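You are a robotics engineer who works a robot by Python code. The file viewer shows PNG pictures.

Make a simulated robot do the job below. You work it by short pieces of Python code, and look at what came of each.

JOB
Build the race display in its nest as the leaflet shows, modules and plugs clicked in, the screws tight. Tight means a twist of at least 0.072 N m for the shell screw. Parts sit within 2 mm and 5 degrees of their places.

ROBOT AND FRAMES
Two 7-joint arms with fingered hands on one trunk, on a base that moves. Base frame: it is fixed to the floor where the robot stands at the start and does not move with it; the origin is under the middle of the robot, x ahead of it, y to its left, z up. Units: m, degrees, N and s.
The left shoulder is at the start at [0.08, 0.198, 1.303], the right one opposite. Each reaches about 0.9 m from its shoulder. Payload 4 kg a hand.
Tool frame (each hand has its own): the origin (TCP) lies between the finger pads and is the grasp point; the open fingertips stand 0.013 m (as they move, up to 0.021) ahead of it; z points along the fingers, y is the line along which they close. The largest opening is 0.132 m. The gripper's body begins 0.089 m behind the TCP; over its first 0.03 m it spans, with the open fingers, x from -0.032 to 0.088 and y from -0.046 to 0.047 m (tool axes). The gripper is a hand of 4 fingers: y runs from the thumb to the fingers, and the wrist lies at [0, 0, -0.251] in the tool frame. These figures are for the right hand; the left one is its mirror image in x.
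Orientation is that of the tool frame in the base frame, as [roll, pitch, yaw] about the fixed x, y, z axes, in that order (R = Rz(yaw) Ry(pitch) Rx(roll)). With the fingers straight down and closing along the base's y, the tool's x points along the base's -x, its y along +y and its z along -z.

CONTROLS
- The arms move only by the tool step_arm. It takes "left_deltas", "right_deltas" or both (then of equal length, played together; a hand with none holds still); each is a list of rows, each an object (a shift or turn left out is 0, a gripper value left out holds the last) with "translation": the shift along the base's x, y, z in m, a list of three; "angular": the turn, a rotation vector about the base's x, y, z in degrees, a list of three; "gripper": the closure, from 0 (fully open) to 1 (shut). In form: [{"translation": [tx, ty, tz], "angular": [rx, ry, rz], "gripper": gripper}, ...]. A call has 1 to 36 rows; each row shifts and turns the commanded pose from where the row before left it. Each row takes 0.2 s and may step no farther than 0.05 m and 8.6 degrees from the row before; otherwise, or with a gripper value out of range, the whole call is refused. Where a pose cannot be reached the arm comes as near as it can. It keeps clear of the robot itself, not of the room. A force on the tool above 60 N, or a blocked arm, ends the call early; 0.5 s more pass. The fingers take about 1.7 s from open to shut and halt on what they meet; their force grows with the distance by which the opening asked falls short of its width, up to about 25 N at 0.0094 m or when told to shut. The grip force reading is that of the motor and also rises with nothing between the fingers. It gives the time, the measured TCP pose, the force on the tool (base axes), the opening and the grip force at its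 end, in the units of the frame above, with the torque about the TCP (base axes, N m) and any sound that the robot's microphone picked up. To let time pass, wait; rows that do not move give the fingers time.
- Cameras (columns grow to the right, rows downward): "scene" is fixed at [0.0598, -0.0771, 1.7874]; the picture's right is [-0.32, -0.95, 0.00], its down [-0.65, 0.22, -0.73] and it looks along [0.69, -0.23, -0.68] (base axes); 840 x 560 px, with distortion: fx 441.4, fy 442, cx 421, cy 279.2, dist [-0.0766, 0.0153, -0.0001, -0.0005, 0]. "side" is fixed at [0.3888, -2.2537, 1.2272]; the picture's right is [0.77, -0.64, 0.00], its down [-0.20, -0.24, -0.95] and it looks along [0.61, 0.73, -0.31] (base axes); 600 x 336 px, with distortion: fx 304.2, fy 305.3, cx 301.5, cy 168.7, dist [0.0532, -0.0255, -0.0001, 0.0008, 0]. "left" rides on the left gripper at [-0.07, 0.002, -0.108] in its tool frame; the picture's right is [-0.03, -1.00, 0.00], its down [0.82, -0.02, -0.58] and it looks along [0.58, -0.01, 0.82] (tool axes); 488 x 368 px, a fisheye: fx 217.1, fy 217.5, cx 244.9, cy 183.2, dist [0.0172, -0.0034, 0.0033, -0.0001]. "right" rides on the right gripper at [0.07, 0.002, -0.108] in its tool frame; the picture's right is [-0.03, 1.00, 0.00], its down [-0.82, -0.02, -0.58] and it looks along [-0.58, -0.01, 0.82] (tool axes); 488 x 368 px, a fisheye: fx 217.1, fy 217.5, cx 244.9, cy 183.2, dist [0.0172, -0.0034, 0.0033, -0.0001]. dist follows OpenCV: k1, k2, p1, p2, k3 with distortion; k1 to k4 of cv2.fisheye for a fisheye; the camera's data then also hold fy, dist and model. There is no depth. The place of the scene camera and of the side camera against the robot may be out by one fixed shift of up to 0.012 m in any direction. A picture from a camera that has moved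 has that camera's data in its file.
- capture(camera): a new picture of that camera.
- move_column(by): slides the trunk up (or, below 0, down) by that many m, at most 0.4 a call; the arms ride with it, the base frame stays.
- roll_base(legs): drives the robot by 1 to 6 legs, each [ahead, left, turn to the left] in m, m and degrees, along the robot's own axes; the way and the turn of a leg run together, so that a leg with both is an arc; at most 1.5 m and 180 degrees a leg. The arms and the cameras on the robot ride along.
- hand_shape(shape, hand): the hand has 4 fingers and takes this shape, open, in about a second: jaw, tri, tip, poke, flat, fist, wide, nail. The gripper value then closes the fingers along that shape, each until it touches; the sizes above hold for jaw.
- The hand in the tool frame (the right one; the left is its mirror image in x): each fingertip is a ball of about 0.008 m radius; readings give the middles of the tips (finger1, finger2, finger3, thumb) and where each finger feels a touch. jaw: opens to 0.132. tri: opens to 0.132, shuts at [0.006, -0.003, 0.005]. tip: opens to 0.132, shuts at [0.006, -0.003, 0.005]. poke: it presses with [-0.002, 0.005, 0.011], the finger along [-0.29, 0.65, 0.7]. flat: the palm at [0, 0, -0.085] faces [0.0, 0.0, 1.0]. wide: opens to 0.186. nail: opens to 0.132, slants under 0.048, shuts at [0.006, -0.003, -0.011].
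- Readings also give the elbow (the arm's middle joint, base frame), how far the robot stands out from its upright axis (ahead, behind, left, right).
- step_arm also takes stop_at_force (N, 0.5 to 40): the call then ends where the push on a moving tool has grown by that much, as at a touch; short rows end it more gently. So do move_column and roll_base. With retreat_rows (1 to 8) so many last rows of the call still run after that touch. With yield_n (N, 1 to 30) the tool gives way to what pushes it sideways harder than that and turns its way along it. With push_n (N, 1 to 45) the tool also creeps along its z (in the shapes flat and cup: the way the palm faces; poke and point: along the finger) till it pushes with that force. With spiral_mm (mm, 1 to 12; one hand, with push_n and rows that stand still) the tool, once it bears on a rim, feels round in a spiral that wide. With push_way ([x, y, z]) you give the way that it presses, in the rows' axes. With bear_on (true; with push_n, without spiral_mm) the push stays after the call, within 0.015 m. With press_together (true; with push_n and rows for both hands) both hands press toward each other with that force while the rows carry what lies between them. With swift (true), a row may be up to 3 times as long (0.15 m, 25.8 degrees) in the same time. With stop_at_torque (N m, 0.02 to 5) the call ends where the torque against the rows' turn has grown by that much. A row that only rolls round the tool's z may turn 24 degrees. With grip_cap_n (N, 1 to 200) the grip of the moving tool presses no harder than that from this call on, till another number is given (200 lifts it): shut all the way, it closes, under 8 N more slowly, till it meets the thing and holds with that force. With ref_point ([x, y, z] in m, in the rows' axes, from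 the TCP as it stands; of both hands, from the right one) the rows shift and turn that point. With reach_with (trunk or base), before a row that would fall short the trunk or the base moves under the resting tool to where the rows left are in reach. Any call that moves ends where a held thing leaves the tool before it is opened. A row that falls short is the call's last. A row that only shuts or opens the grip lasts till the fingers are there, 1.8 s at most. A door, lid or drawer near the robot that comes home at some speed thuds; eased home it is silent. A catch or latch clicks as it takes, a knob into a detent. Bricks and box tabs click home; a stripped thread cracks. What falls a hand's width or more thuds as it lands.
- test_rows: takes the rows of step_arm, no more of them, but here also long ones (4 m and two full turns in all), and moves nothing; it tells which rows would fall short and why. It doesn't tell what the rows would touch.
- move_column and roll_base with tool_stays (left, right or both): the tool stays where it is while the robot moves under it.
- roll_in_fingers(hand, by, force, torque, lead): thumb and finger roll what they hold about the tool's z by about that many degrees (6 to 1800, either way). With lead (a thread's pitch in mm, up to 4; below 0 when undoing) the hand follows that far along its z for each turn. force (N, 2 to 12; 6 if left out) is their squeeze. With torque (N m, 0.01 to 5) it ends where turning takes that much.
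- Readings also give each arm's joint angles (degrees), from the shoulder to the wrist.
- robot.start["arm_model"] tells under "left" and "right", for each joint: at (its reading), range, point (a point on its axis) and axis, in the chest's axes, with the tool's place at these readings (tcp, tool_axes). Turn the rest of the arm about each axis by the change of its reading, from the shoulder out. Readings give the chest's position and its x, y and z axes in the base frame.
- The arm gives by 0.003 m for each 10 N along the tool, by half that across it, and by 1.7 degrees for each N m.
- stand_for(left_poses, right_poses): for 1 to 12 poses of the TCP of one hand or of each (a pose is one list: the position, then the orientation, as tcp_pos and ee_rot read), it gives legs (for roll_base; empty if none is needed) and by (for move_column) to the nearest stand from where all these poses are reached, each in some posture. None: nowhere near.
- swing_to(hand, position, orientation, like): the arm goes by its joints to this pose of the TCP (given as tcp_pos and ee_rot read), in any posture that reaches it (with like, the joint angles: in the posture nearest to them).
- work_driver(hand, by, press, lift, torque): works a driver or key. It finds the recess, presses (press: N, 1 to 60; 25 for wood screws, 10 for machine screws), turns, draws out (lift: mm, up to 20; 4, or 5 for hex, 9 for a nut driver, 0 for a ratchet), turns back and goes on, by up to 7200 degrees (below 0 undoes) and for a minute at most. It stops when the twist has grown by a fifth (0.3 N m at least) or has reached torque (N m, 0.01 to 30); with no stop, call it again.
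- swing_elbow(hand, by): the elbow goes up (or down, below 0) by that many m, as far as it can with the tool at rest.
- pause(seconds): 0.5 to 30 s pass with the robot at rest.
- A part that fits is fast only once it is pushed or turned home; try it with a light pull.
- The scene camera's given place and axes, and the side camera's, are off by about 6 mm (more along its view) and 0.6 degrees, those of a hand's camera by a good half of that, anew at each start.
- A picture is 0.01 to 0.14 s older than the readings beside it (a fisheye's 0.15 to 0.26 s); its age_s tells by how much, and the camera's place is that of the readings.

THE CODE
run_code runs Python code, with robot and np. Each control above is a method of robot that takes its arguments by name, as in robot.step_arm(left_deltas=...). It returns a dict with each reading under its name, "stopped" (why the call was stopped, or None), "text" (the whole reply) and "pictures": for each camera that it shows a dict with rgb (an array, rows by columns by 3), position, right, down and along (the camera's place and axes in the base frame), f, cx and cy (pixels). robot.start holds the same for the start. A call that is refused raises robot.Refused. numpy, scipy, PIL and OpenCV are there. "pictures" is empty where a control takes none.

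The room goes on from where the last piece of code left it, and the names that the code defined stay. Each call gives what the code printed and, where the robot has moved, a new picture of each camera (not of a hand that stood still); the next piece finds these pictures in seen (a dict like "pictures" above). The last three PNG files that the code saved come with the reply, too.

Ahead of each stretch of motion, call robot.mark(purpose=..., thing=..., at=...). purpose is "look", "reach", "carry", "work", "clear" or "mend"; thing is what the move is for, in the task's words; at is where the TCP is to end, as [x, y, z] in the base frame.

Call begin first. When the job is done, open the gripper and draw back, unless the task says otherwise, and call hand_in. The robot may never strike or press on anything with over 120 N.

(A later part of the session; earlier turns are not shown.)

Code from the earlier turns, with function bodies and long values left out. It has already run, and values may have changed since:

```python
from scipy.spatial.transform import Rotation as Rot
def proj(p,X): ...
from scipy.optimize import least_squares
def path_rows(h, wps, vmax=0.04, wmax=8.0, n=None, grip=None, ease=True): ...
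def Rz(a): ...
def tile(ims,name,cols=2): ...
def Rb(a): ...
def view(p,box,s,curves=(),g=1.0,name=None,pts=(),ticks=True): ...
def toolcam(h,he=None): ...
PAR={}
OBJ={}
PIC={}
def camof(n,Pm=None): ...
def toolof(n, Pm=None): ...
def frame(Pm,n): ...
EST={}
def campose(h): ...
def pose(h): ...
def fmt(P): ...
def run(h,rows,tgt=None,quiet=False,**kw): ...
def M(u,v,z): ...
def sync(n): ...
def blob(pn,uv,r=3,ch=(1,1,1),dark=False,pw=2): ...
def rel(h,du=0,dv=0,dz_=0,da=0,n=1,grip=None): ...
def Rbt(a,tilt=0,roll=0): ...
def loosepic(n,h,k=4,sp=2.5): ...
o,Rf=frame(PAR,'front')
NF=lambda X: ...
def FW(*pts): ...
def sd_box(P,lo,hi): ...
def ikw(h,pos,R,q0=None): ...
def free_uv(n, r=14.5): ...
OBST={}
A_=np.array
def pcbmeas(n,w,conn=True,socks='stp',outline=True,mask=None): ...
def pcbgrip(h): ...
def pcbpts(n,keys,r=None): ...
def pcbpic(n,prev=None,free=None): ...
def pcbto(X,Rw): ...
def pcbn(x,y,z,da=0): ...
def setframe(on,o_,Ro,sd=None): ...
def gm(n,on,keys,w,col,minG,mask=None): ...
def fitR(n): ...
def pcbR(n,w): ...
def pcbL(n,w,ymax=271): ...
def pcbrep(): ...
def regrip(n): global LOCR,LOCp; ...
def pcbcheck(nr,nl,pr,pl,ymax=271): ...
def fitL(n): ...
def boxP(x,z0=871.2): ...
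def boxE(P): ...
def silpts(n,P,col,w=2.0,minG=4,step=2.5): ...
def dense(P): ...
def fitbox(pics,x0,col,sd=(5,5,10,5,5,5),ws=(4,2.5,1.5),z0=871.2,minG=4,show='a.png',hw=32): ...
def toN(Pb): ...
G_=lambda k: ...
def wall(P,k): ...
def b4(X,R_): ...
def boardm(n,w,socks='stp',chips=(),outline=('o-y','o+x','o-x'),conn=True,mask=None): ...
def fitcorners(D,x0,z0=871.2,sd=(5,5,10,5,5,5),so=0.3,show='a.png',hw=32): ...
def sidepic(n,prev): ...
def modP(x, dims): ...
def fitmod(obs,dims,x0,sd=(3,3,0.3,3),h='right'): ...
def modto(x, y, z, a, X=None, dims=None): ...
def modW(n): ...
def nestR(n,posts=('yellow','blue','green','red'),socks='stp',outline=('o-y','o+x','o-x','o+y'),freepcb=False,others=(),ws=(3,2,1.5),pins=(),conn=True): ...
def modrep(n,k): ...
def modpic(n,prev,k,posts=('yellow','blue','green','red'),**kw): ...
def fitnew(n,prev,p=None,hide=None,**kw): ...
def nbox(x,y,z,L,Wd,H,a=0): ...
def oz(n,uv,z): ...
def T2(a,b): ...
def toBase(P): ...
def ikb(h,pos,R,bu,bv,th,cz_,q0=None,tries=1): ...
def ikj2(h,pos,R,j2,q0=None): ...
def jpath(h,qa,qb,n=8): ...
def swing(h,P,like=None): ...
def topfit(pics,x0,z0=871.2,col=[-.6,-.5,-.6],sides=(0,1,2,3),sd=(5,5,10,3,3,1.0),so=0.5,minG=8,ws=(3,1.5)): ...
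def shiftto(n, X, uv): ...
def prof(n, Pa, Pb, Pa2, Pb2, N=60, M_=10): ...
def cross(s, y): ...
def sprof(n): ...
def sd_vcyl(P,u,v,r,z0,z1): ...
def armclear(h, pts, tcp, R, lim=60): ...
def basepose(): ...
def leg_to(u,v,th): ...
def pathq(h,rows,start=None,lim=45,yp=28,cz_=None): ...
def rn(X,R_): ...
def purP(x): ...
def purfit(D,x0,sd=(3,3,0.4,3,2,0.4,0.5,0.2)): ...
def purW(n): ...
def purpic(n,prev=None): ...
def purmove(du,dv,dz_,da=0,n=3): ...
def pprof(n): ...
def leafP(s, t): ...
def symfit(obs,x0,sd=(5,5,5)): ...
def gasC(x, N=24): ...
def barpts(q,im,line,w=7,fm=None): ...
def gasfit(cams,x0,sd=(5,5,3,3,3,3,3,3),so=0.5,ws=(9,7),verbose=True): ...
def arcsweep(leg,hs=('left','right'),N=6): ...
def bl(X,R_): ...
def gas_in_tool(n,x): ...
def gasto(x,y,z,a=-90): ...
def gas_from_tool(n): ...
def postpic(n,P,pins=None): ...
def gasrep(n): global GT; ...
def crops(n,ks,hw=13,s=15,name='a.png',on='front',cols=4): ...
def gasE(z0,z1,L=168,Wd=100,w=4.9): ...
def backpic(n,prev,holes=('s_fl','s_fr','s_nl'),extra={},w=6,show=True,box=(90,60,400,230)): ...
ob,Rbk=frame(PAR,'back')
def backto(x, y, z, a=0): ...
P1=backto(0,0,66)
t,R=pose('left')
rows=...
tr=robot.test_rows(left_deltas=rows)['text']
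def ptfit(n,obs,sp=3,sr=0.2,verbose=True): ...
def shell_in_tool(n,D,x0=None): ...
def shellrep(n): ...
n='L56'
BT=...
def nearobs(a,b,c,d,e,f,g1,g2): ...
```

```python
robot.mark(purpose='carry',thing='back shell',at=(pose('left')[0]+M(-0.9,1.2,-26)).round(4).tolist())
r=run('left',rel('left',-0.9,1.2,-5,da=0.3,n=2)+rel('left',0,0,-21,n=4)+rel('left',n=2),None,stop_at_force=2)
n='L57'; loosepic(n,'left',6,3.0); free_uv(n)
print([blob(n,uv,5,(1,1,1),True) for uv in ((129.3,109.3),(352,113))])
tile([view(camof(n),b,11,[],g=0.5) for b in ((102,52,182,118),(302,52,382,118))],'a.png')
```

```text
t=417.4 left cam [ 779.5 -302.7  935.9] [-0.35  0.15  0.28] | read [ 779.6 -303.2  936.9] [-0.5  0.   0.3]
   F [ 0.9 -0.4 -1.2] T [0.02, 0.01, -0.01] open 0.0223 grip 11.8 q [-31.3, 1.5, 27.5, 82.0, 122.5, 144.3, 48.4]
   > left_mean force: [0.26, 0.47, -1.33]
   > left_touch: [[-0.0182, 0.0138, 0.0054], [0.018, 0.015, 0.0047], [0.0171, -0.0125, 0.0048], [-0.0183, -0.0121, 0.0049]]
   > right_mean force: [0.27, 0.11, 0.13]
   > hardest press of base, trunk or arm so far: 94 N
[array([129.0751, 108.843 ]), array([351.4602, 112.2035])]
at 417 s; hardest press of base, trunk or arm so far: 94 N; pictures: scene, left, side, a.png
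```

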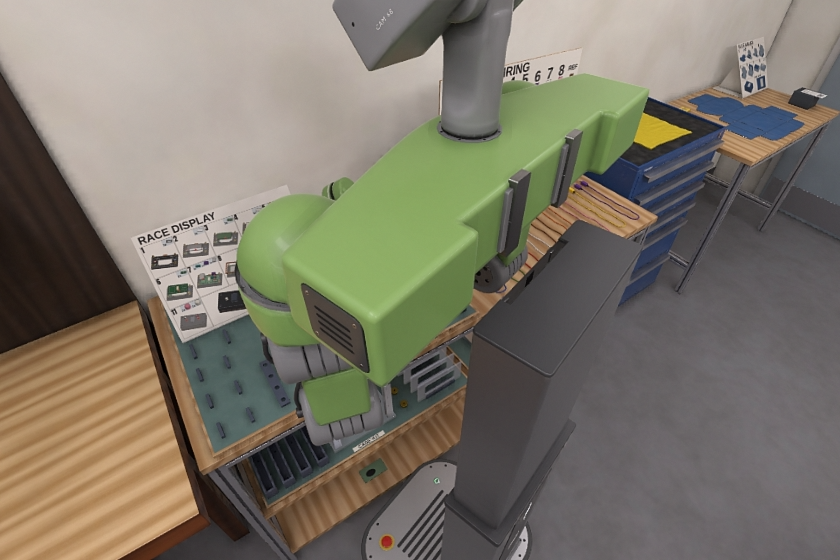

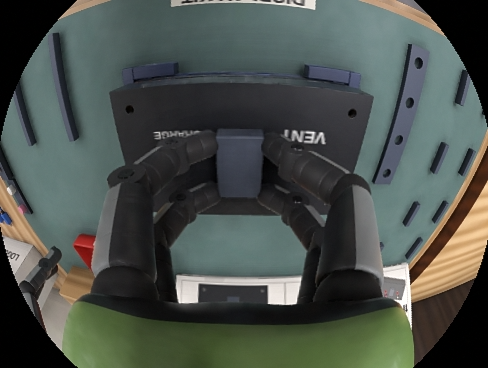

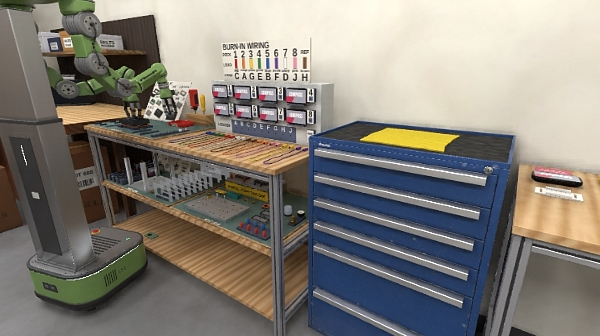

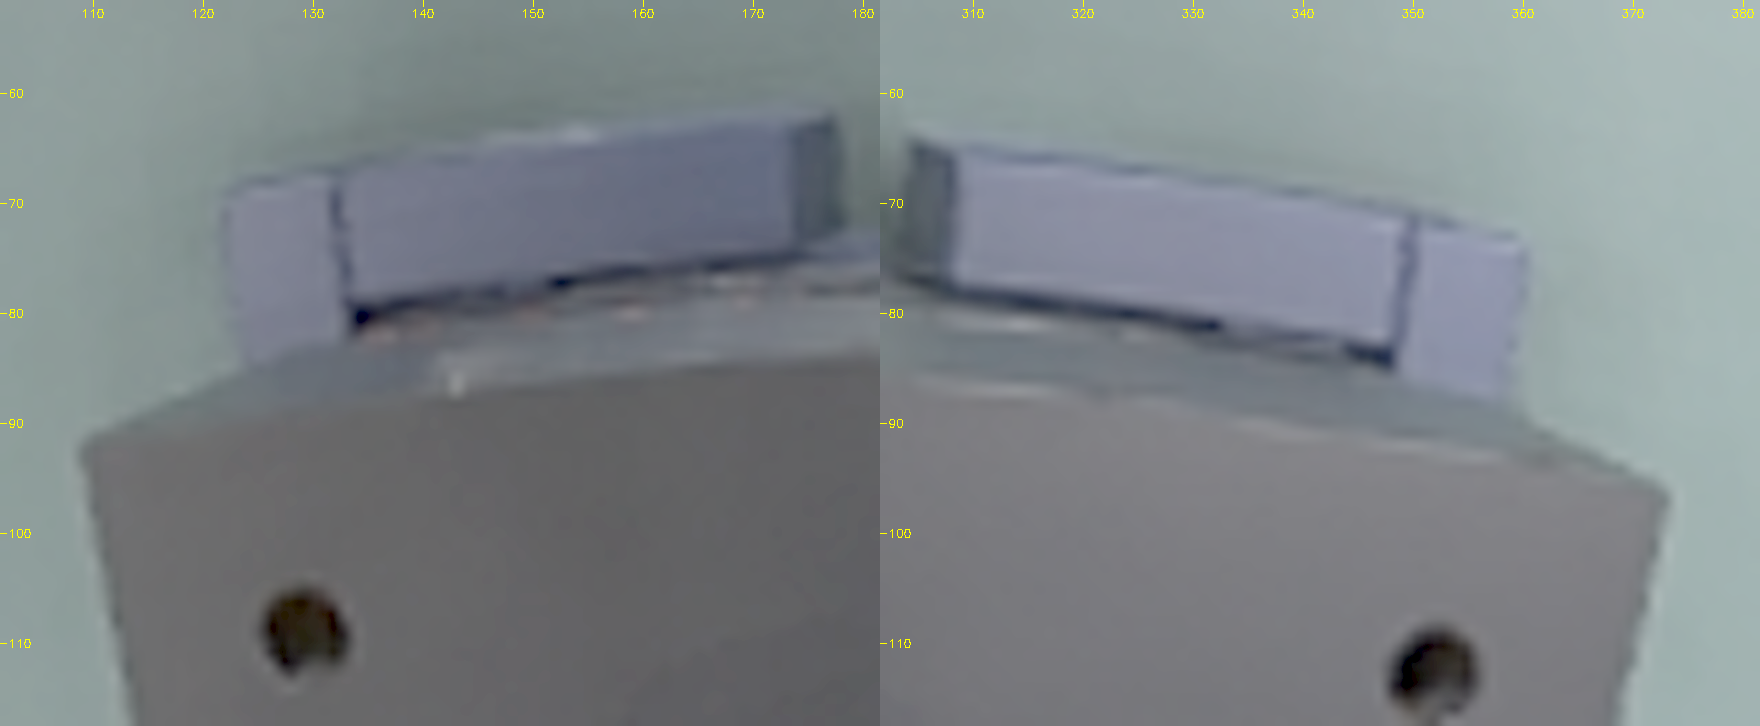

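```python
def nearobs2(a,b,c,d,e,f,inn=()):
    X=-59.8
    return [(FW((X,-93.6,4))[0],a),(FW((X,-84.5,4))[0],b),(FW((X,-50.3,4))[0],c),(FW((X,50.3,4))[0],d),(FW((X,84.5,4))[0],e),(FW((X,93.6,4))[0],f)]+[(FW((-50.6,y,4))[0],uv) for y,uv in zip((-84.5,84.5),inn)]
n='L57'
ptfit(n,nearobs2((121.3,68.8),(132,66.8),(173,62.2),(308.7,64.8),(349.9,70.7),(360.7,72.8),inn=((133.4,79.3),(348.6,83.0)))); shellrep(n)
```

```text
L57 [-0.21 -1.11  3.88  0.01  0.01 -0.15] res [ 0.9  0.  -0.1  0.4 -0.6  0.   0.3 -0.2  0.4  0.5 -0.4  0.4 -0.2 -0.9 -0.1 -0.6]
shell top centre [ 0.8  0.8 43.1] rpy [0.05 0.27 0.14]
   bottom corners [[-48.9, -83.1, 17.6], [-49.3, 84.5, 17.8], [50.7, -82.9, 17.2], [50.3, 84.7, 17.3]]
at 417 s; hardest press of base, trunk or arm so far: 94 N; pictures: none, as the robot has not moved
```

```python
robot.mark(purpose='carry',thing='back shell',at=(pose('left')[0]+M(-0.6,-0.8,-9)).round(4).tolist())
r=run('left',rel('left',-0.6,-0.8,-1.5,da=-0.1,n=1)+rel('left',0,0,-11,n=7)+rel('left',n=2),None,stop_at_force=3)
n='L58'; loosepic(n,'left',6,3.0); free_uv(n)
print([blob(n,uv,5,(1,1,1),True) for uv in ((129.3,109.3),(352,113))])
tile([view(camof(n),b,11,[],g=0.5) for b in ((102,52,182,118),(302,52,382,118))],'a.png')
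```

```text
t=419.2 left cam [ 777.  -303.7  931.4] [-0.38  0.1   0.28] | read [ 777.6 -302.8  932.7] [-0.5  0.   0.3]
   F [ 0.5 -0.1 -0.8] T [0.06, -0.01, -0.02] open 0.0223 grip 11.7 q [-31.4, 1.4, 26.6, 82.5, 123.4, 143.0, 49.6]
   > left_touch: [[-0.0184, 0.0134, 0.0044], [0.0182, 0.0138, 0.0047], [0.0182, -0.0133, 0.0056], [-0.0186, -0.0137, 0.0048]]
   > hardest press of base, trunk or arm so far: 94 N
   > stopped in row 7 (left hand): the force on the tool changed by as much as was asked; the commanded pose now lies on the row's line, as far along as the tool got
[array([128.2953, 109.3693]), array([352.7006, 112.6244])]
at 419 s; hardest press of base, trunk or arm so far: 94 N; pictures: scene, left, side, a.png
```

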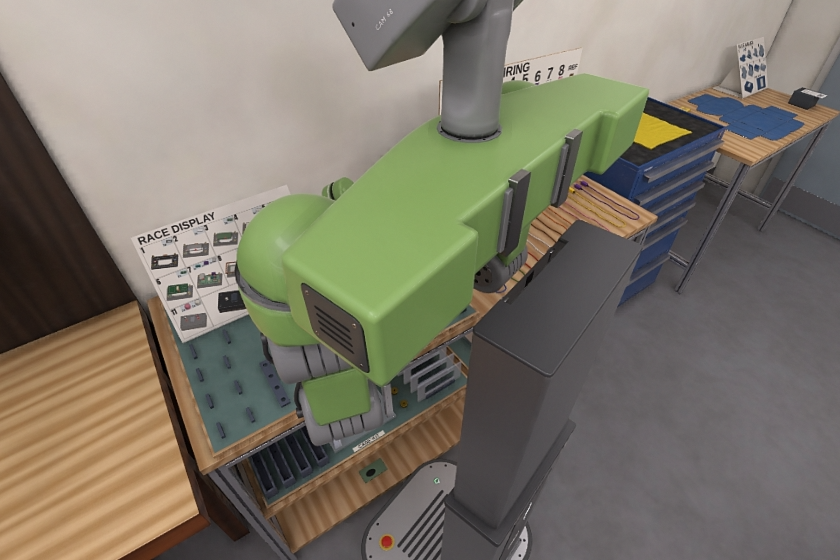

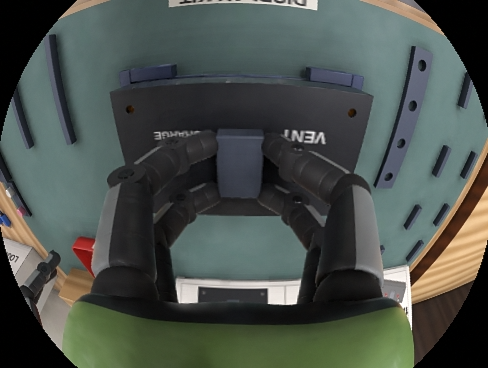

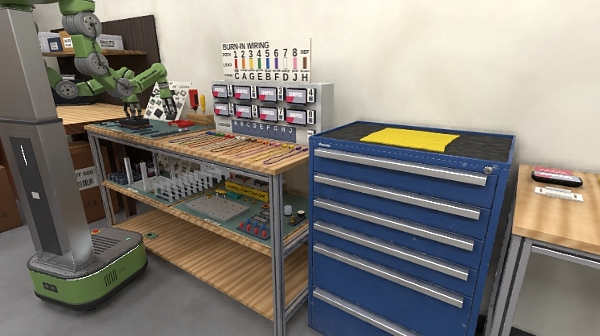

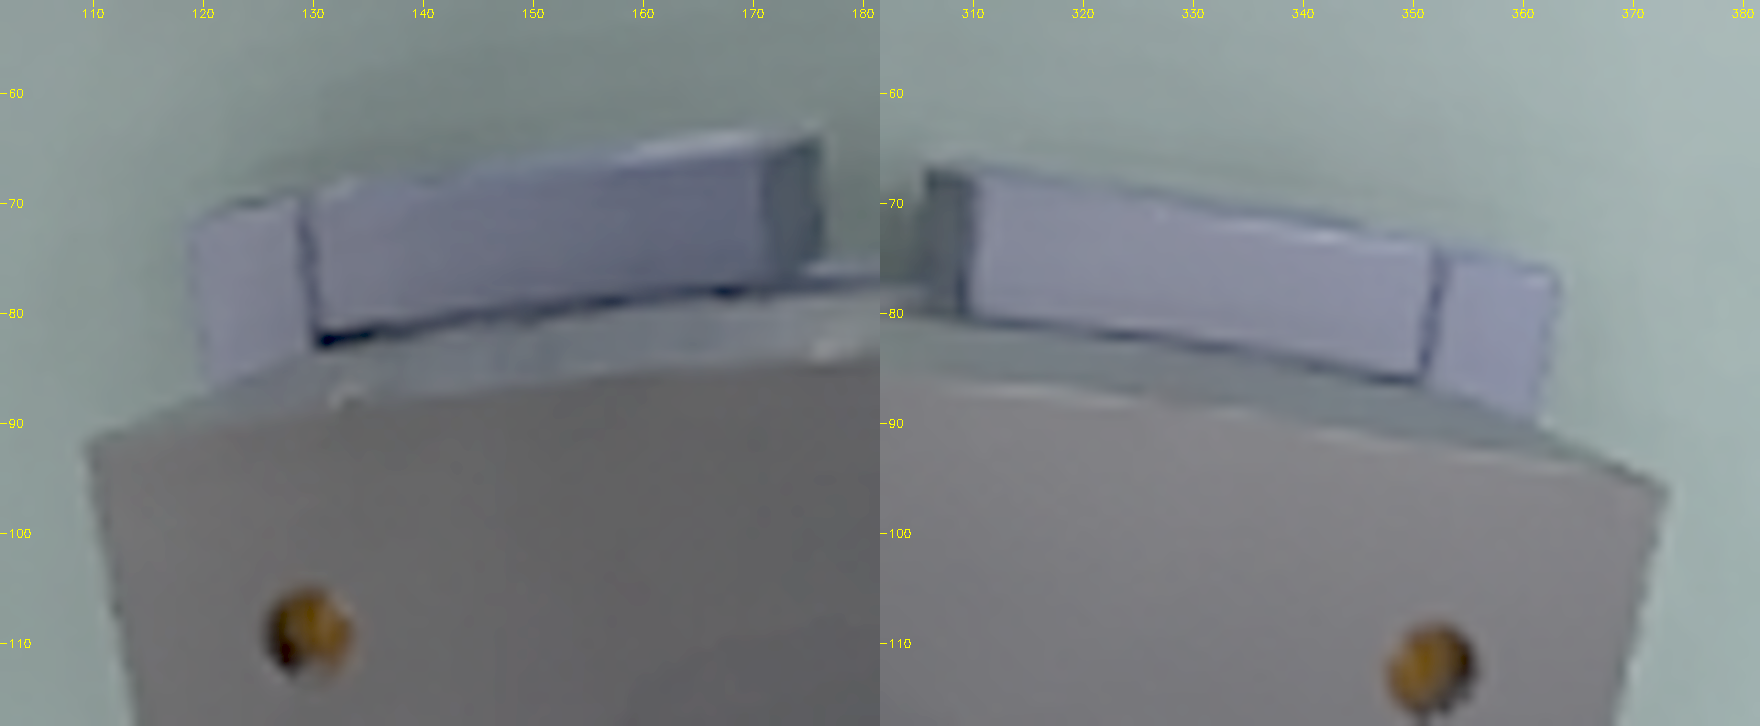

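```python
n='L58'
ptfit(n,nearobs2((118.2,71.5),(129.0,69.4),(171,65.0),(310.3,67.0),(352.6,73.7),(363.7,75.8),inn=((130.3,82),(351.1,85.8)))); shellrep(n)
C=OBJ['back'](PAR,'back'); t,R=toolof(n)
def shellE(n,H):
    t,R=toolof(n); L,Wd=99.6,167.6; P=np.vstack([np.linspace((L/2,-Wd/2,z),(L/2,Wd/2,z),60) for z in (0,-H)]); return t+(BT[0]+P*1e-3@BT[1].T)@R.T
tile([view(camof(k),b,11,[shellE(k,27)],g=0.4) for k in ('L56','L58') for b in ((102,62,182,98),(302,62,382,98))],'a.png')
print(PAR['back.H'])
```

```text
L58 [ 0.51  0.22  3.06  0.02  0.   -0.13] res [ 0.8  0.1 -0.1  0.5 -0.9 -0.3  0.4  0.1  0.4  0.2 -0.6  0.2 -0.  -0.6 -0.1 -0.4]
shell top centre [-0.6  0.8 37.7] rpy [0.06 0.2  0.12]
   bottom corners [[-50.3, -83.1, 12.2], [-50.7, 84.6, 12.4], [49.2, -82.9, 11.9], [48.9, 84.8, 12.0]]
25.593633003968623
at 419 s; hardest press of base, trunk or arm so far: 94 N; pictures: a.png
```

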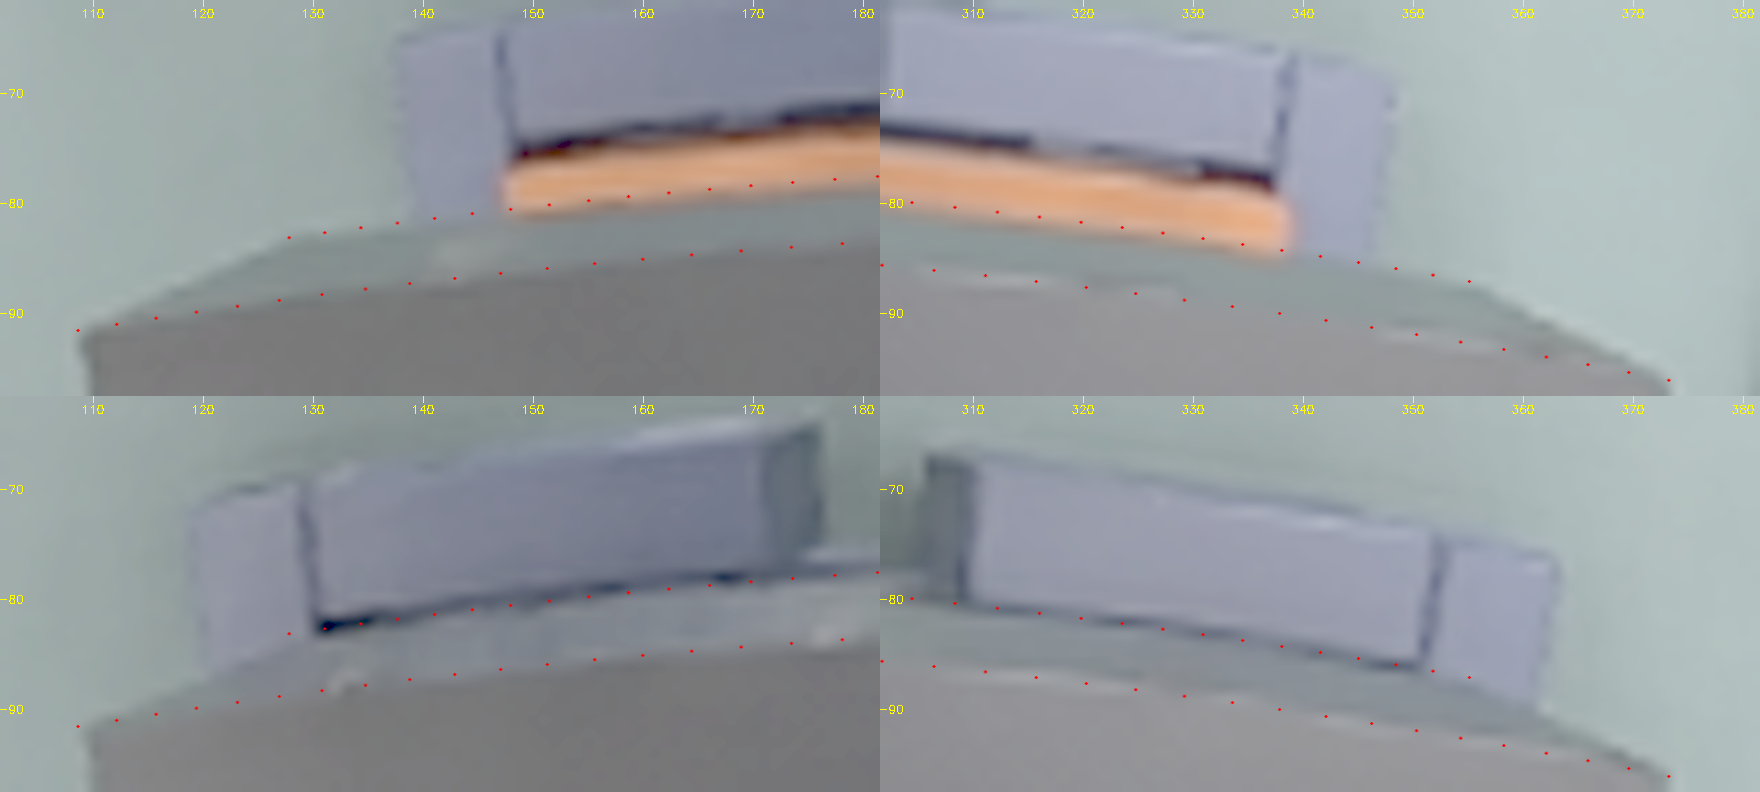

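```python
robot.mark(purpose='carry',thing='back shell',at=(pose('left')[0]+M(0.8,-0.7,-3)).round(4).tolist())
r=run('left',rel('left',0.8,-0.7,0.5,da=-0.1,n=1)+rel('left',n=2),None)
n='L59'; loosepic(n,'left',6,3.0); free_uv(n)
tile([view(camof(n),b,11,[shellE(n,27)],g=0.5) for b in ((102,52,182,118),(302,52,382,118))],'a.png')
```

```text
t=419.8 left cam [ 777.8 -303.6  931.4] [-0.36  0.15  0.25] | read [ 778.2 -304.   933.2] [-0.5  0.   0.3]
   F [-0.7  0.4 -0.8] T [0.02, -0.05, 0.02] open 0.0223 grip 11.8 q [-31.4, 1.7, 26.5, 82.2, 123.5, 143.0, 49.6]
   > left_mean force: [0.26, 0.19, -1.03]
   > left_touch: [[-0.0178, 0.0138, 0.0052], [0.0179, 0.0142, 0.0048], [0.017, -0.0139, 0.0052], [-0.0178, -0.0141, 0.0052]]
   > right_mean force: [-0.14, -0.04, -0.16]
   > hardest press of base, trunk or arm so far: 94 N
at 420 s; hardest press of base, trunk or arm so far: 94 N; pictures: scene, side, a.png
```

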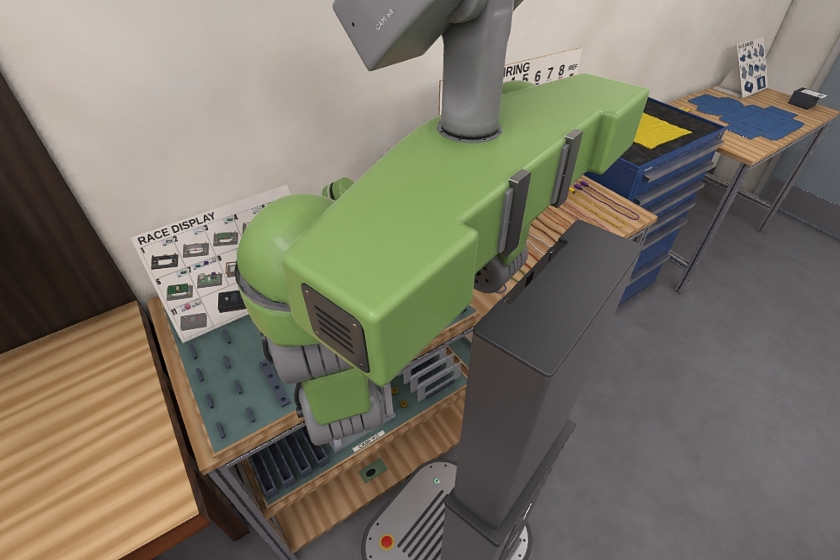

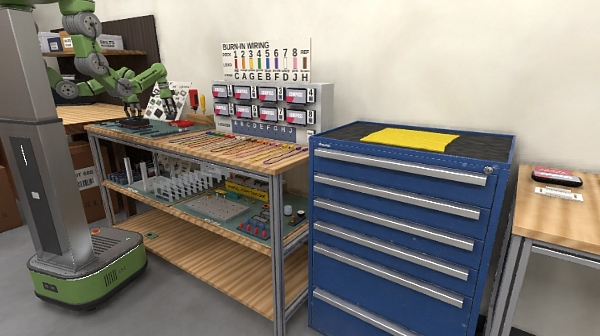

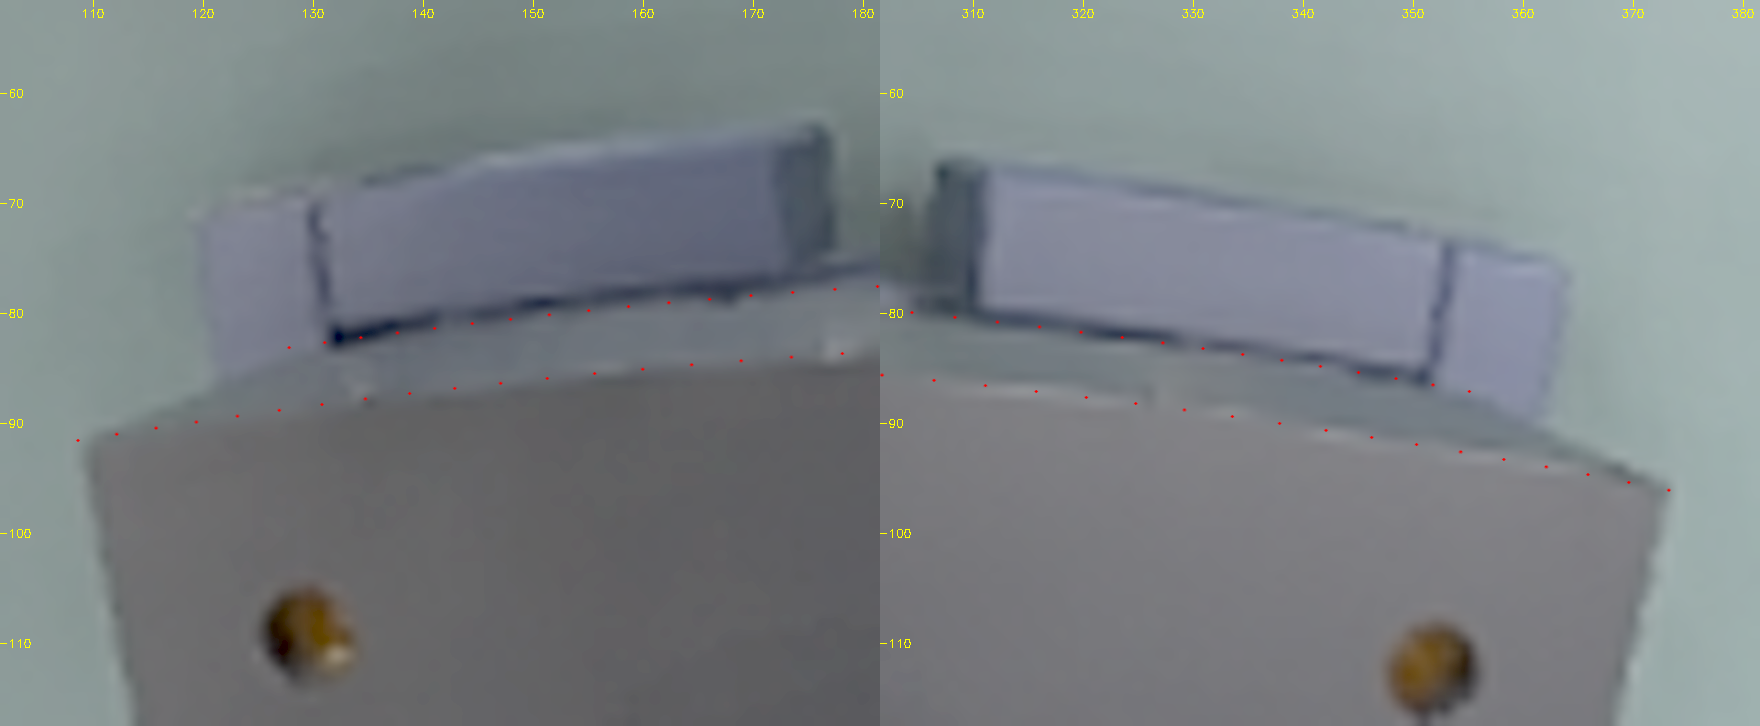

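```python
robot.mark(purpose='carry',thing='back shell',at=(pose('left')[0]+M(0.2,0,-3.5)).round(4).tolist())
r=run('left',rel('left',0.25,0,-4.5,n=4)+rel('left',n=3),None,stop_at_force=6)
n='L60'; loosepic(n,'left',6,3.0); free_uv(n)
tile([view(camof(n),b,11,[shellE(n,27)],g=0.5) for b in ((102,52,182,118),(302,52,382,118))],'a.png')
```

```text
t=421.4 left cam [ 778.7 -304.5  929.7] [-0.22  0.13  0.44] | read [ 779.8 -304.4  928.6] [-0.3  0.1  0.3]
   F [-0.4  0.1  2.5] T [0.07, 0.0, -0.01] open 0.0221 grip 12.3 q [-31.5, 2.2, 25.7, 81.9, 124.2, 141.9, 50.5]
   > left_mean force: [-0.34, 0.81, 3.04]
   > left_touch: [[-0.0179, 0.0133, 0.0044], [0.0192, 0.0141, 0.0056], [0.018, -0.0143, 0.005], [-0.0176, -0.0149, 0.006]]
   > right_mean force: [-0.04, -0.41, -0.32]
   > hardest press of base, trunk or arm so far: 94 N
at 421 s; hardest press of base, trunk or arm so far: 94 N; pictures: scene, left, side, a.png
```

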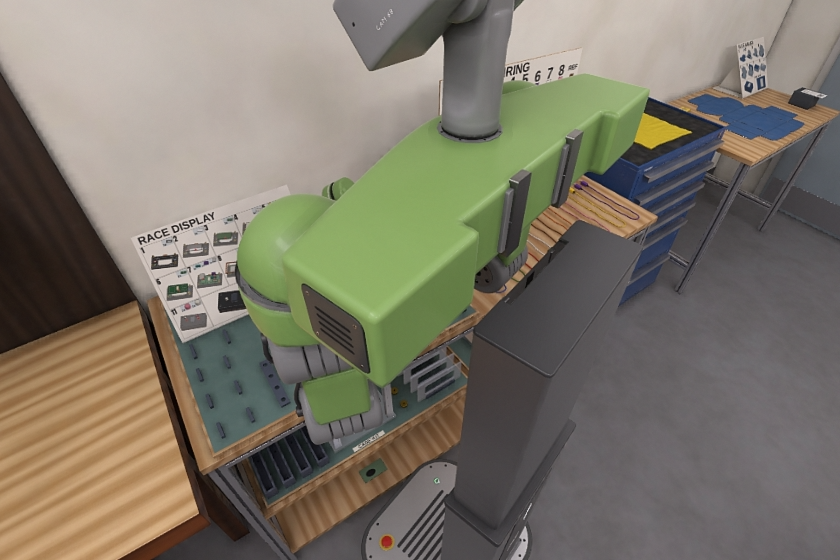

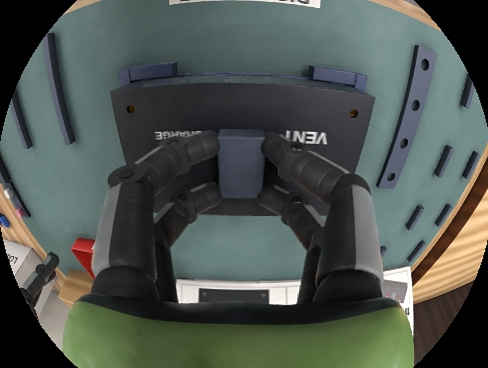

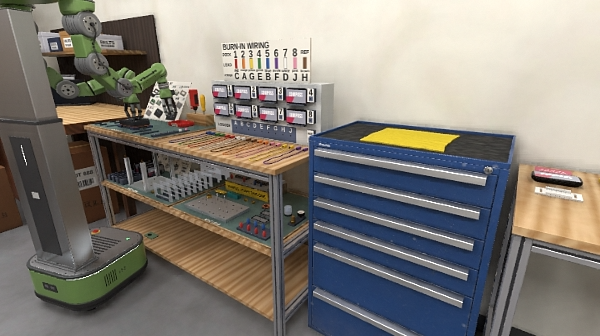

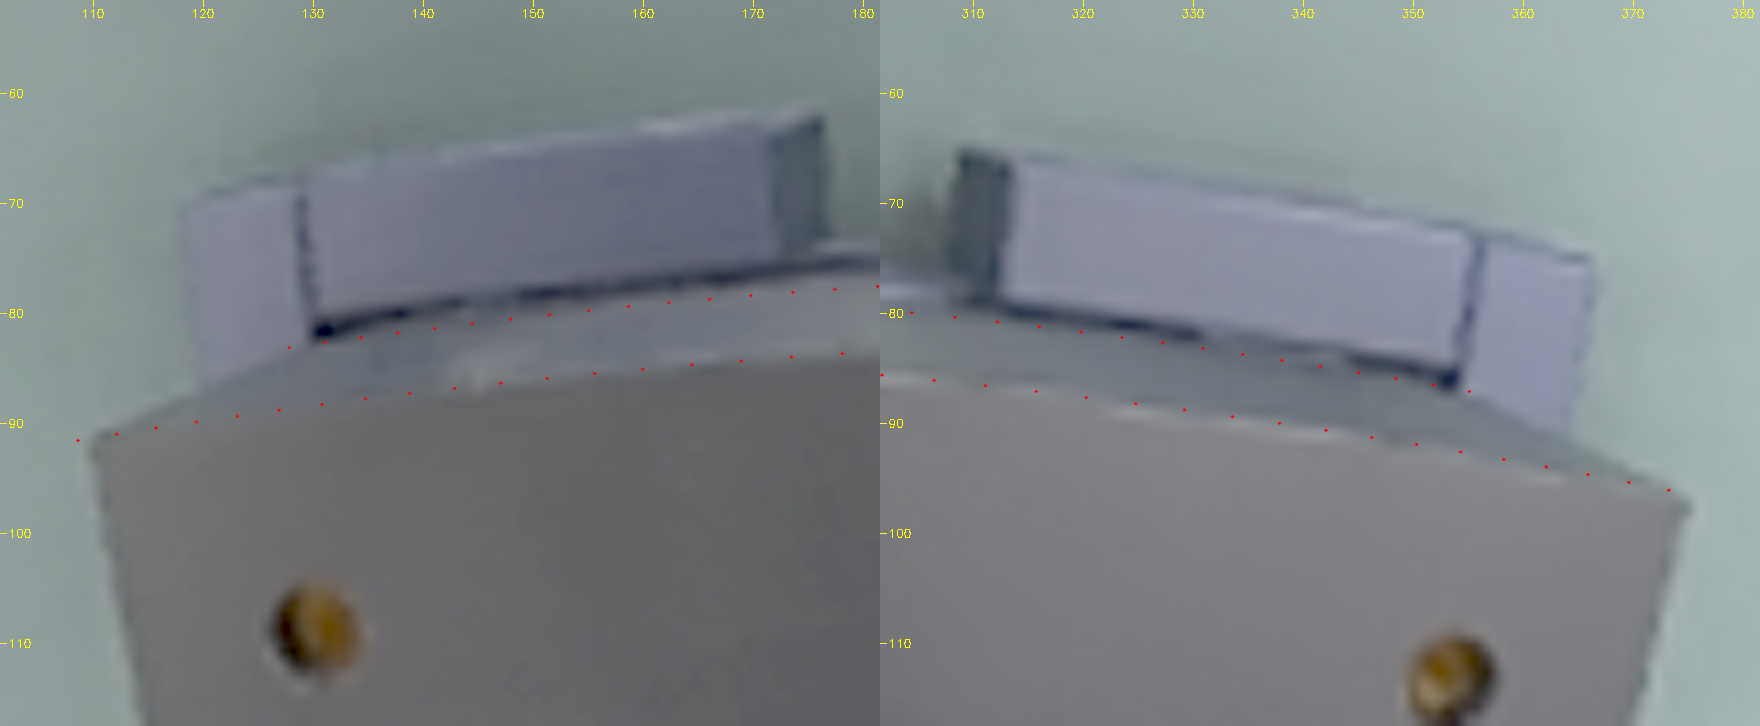

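```python
n='L60'; BT0=BT
BT=shell_in_tool(n,{'s_fl':(130.3,108.9),'s_fr':(353.4,113.2),'t_fl':(109.6,91.5),'t_fr':(375.2,97.2)})
ptfit(n,nearobs2((117.7,69.8),(128.6,67.7),(171.3,62.7),(313.7,66.0),(356.1,73.0),(366.8,75.3),inn=((130,80.6),(354.3,85.4)))); shellrep(n)
view(camof(n),(90,50,400,230),5,[shellE(n,27)],g=0.5,name='a.png')
ps2=dict(robot.capture(camera='side')['pictures']['side']); ps2['rgb']=np.mean([robot.capture(camera='side')['pictures']['side']['rgb'] for i in range(8)],0).round().astype(np.uint8)
view(ps2,(110,105,165,140),20,[],g=0.7,name='b.png')
```

```text
in-hand change [ 0.04 -1.15 -0.36  0.03 -0.11  0.07] [-0.1  0.1  0.   0.4  0.1 -0.1 -0.1 -0.4]
L60 [ 0.41 -0.51  2.08  0.03  0.01 -0.12] res [ 0.7 -0.1 -0.1  0.3 -0.6  0.1  0.2  0.   0.2  0.3 -0.3  0.2 -0.1 -0.9  0.  -0.5]
shell top centre [ 0.8  0.5 35.4] rpy [0.26 0.35 0.23]
   bottom corners [[-48.8, -83.4, 9.7], [-49.5, 84.3, 10.4], [50.8, -83.0, 9.1], [50.1, 84.7, 9.8]]
at 421 s; hardest press of base, trunk or arm so far: 94 N; pictures: a.png, b.png
```

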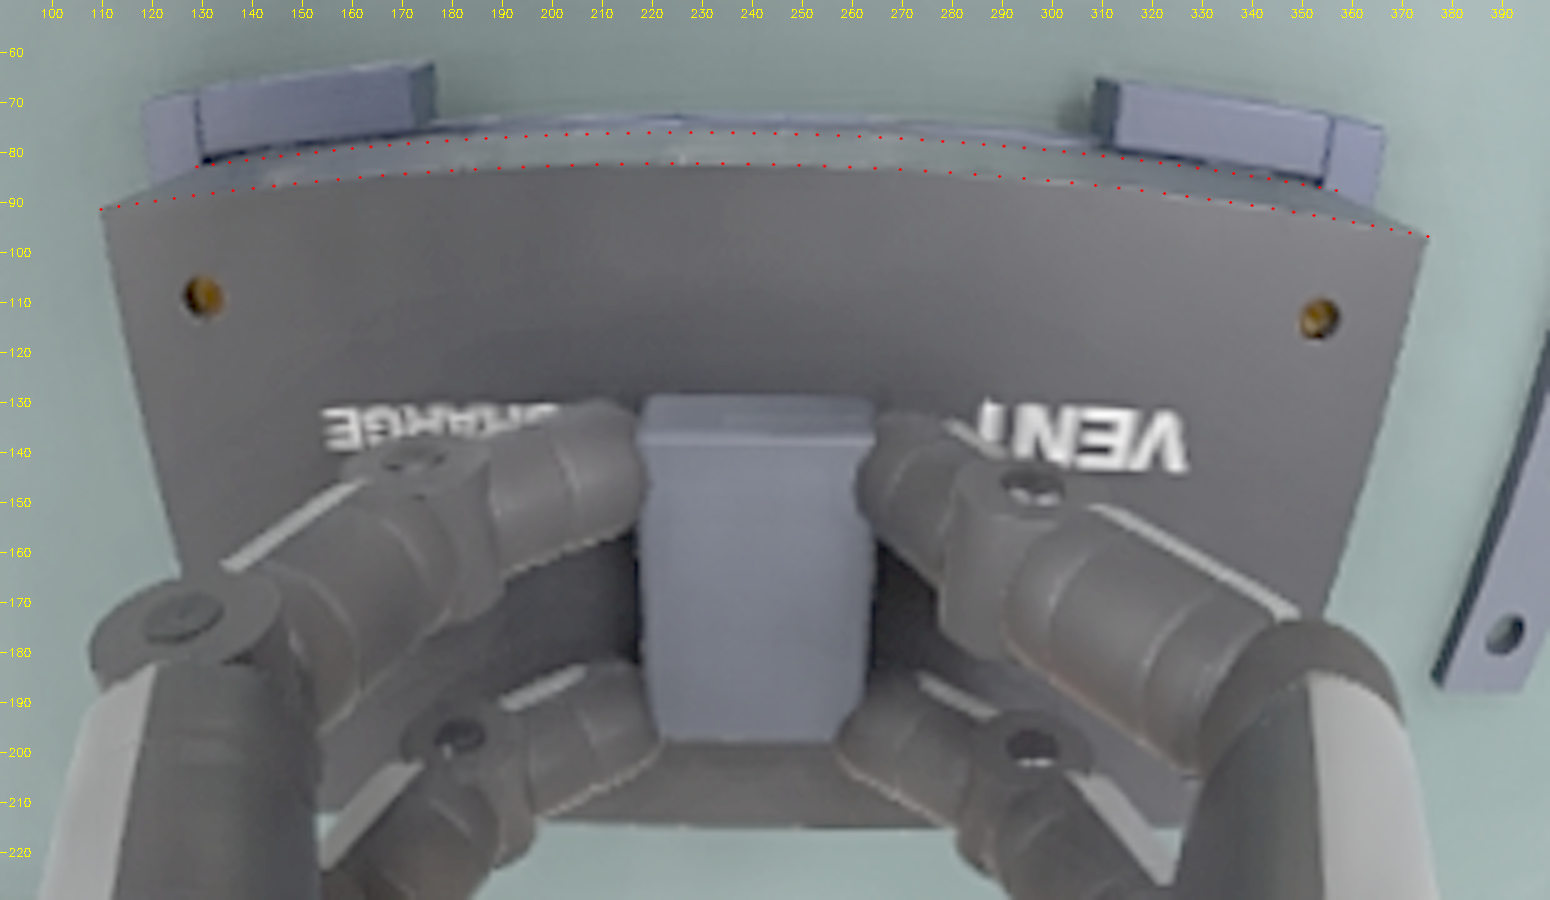

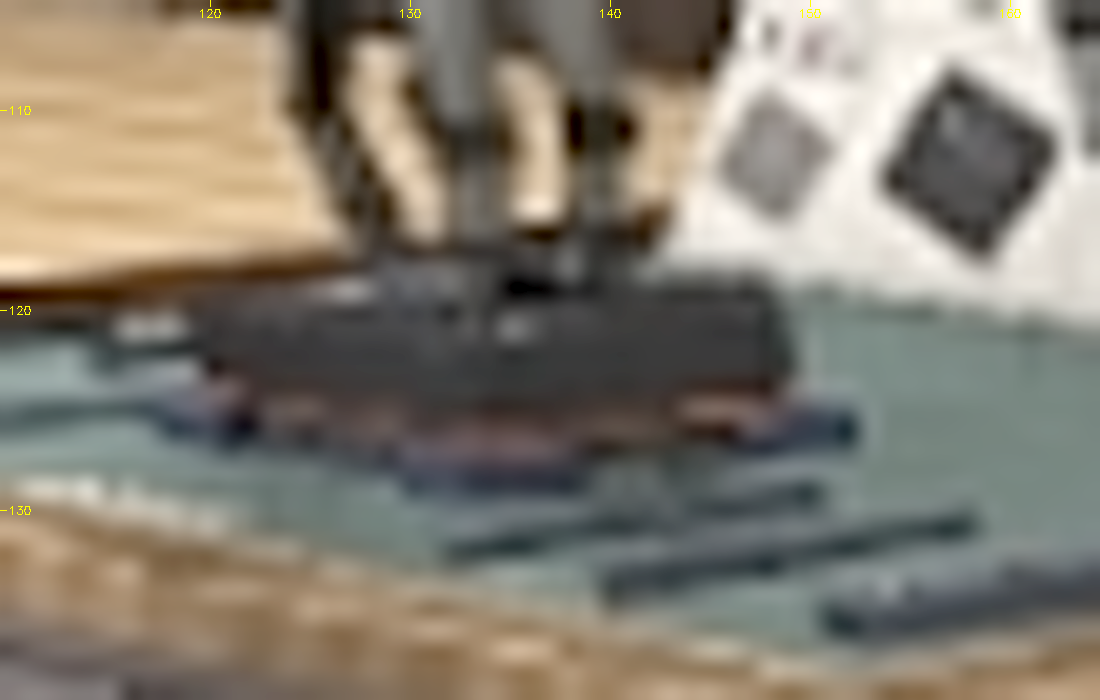

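```python
OBST['back']=lambda Pb: np.minimum(sd_box(toN(Pb),A_([-50,-84,0]),A_([50,84,35.5])),sd_box(toN(Pb),A_([-22,-14,0]),A_([22,14,47])))
EST['left']=campose('left'); t,R=pose('left'); P1=(M(777,-75,965),Rbt(-90,-10))
rows=rel('left',n=1,grip=0.68)+path_rows('left',[(t+M(0,0,30),R),(M(777,-215,972),Rbt(-40,-3)),P1],0.035,8)
for i,w in enumerate(rows):
    if i>=3: w['gripper']=max(0.0,0.68-0.15*(i-2))
tr=robot.test_rows(left_deltas=rows)['text']; print(len(rows),tr[:60]); assert tr.startswith('every row'); print(ikw('left',*P1))
robot.mark(purpose='clear',thing='back shell',at=P1[0].round(4).tolist())
r=run('left',rows+rel('left',n=2),P1)
n='L61'; loosepic(n,'left',6,3.0); free_uv(n)
view(camof(n),(160,170,320,300),9,[],g=0.55,name='a.png')
```

```text
15 every row is in reach
left fingertips at the last pose, as n
(array([  6.3,  -6.8,  54. ,  60. , 133.4, 143.4, -74.7]), np.float64(0.0))
t=426.8 left cam [775.8 -74.4 962.1] [-89.99 -10.24  -0.44] | read [776.8 -74.7 961.4] [-90.1 -10.3  -0.4] | aim [777. -75. 965.] [-90. -10.  -0.]
   F [-0.5 -0.4 -0.5] T [-0.02, -0.02, 0.03] open 0.1312 grip 0.1 q [6.5, -6.9, 53.2, 61.0, 132.7, 144.4, -75.7]
   > left_mean force: [0.06, 0.31, -0.29]
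   > right_mean force: [-0.16, -0.07, -0.01]
   > hardest press of base, trunk or arm so far: 94 N
at 427 s; hardest press of base, trunk or arm so far: 94 N; pictures: scene, left, side, a.png
```

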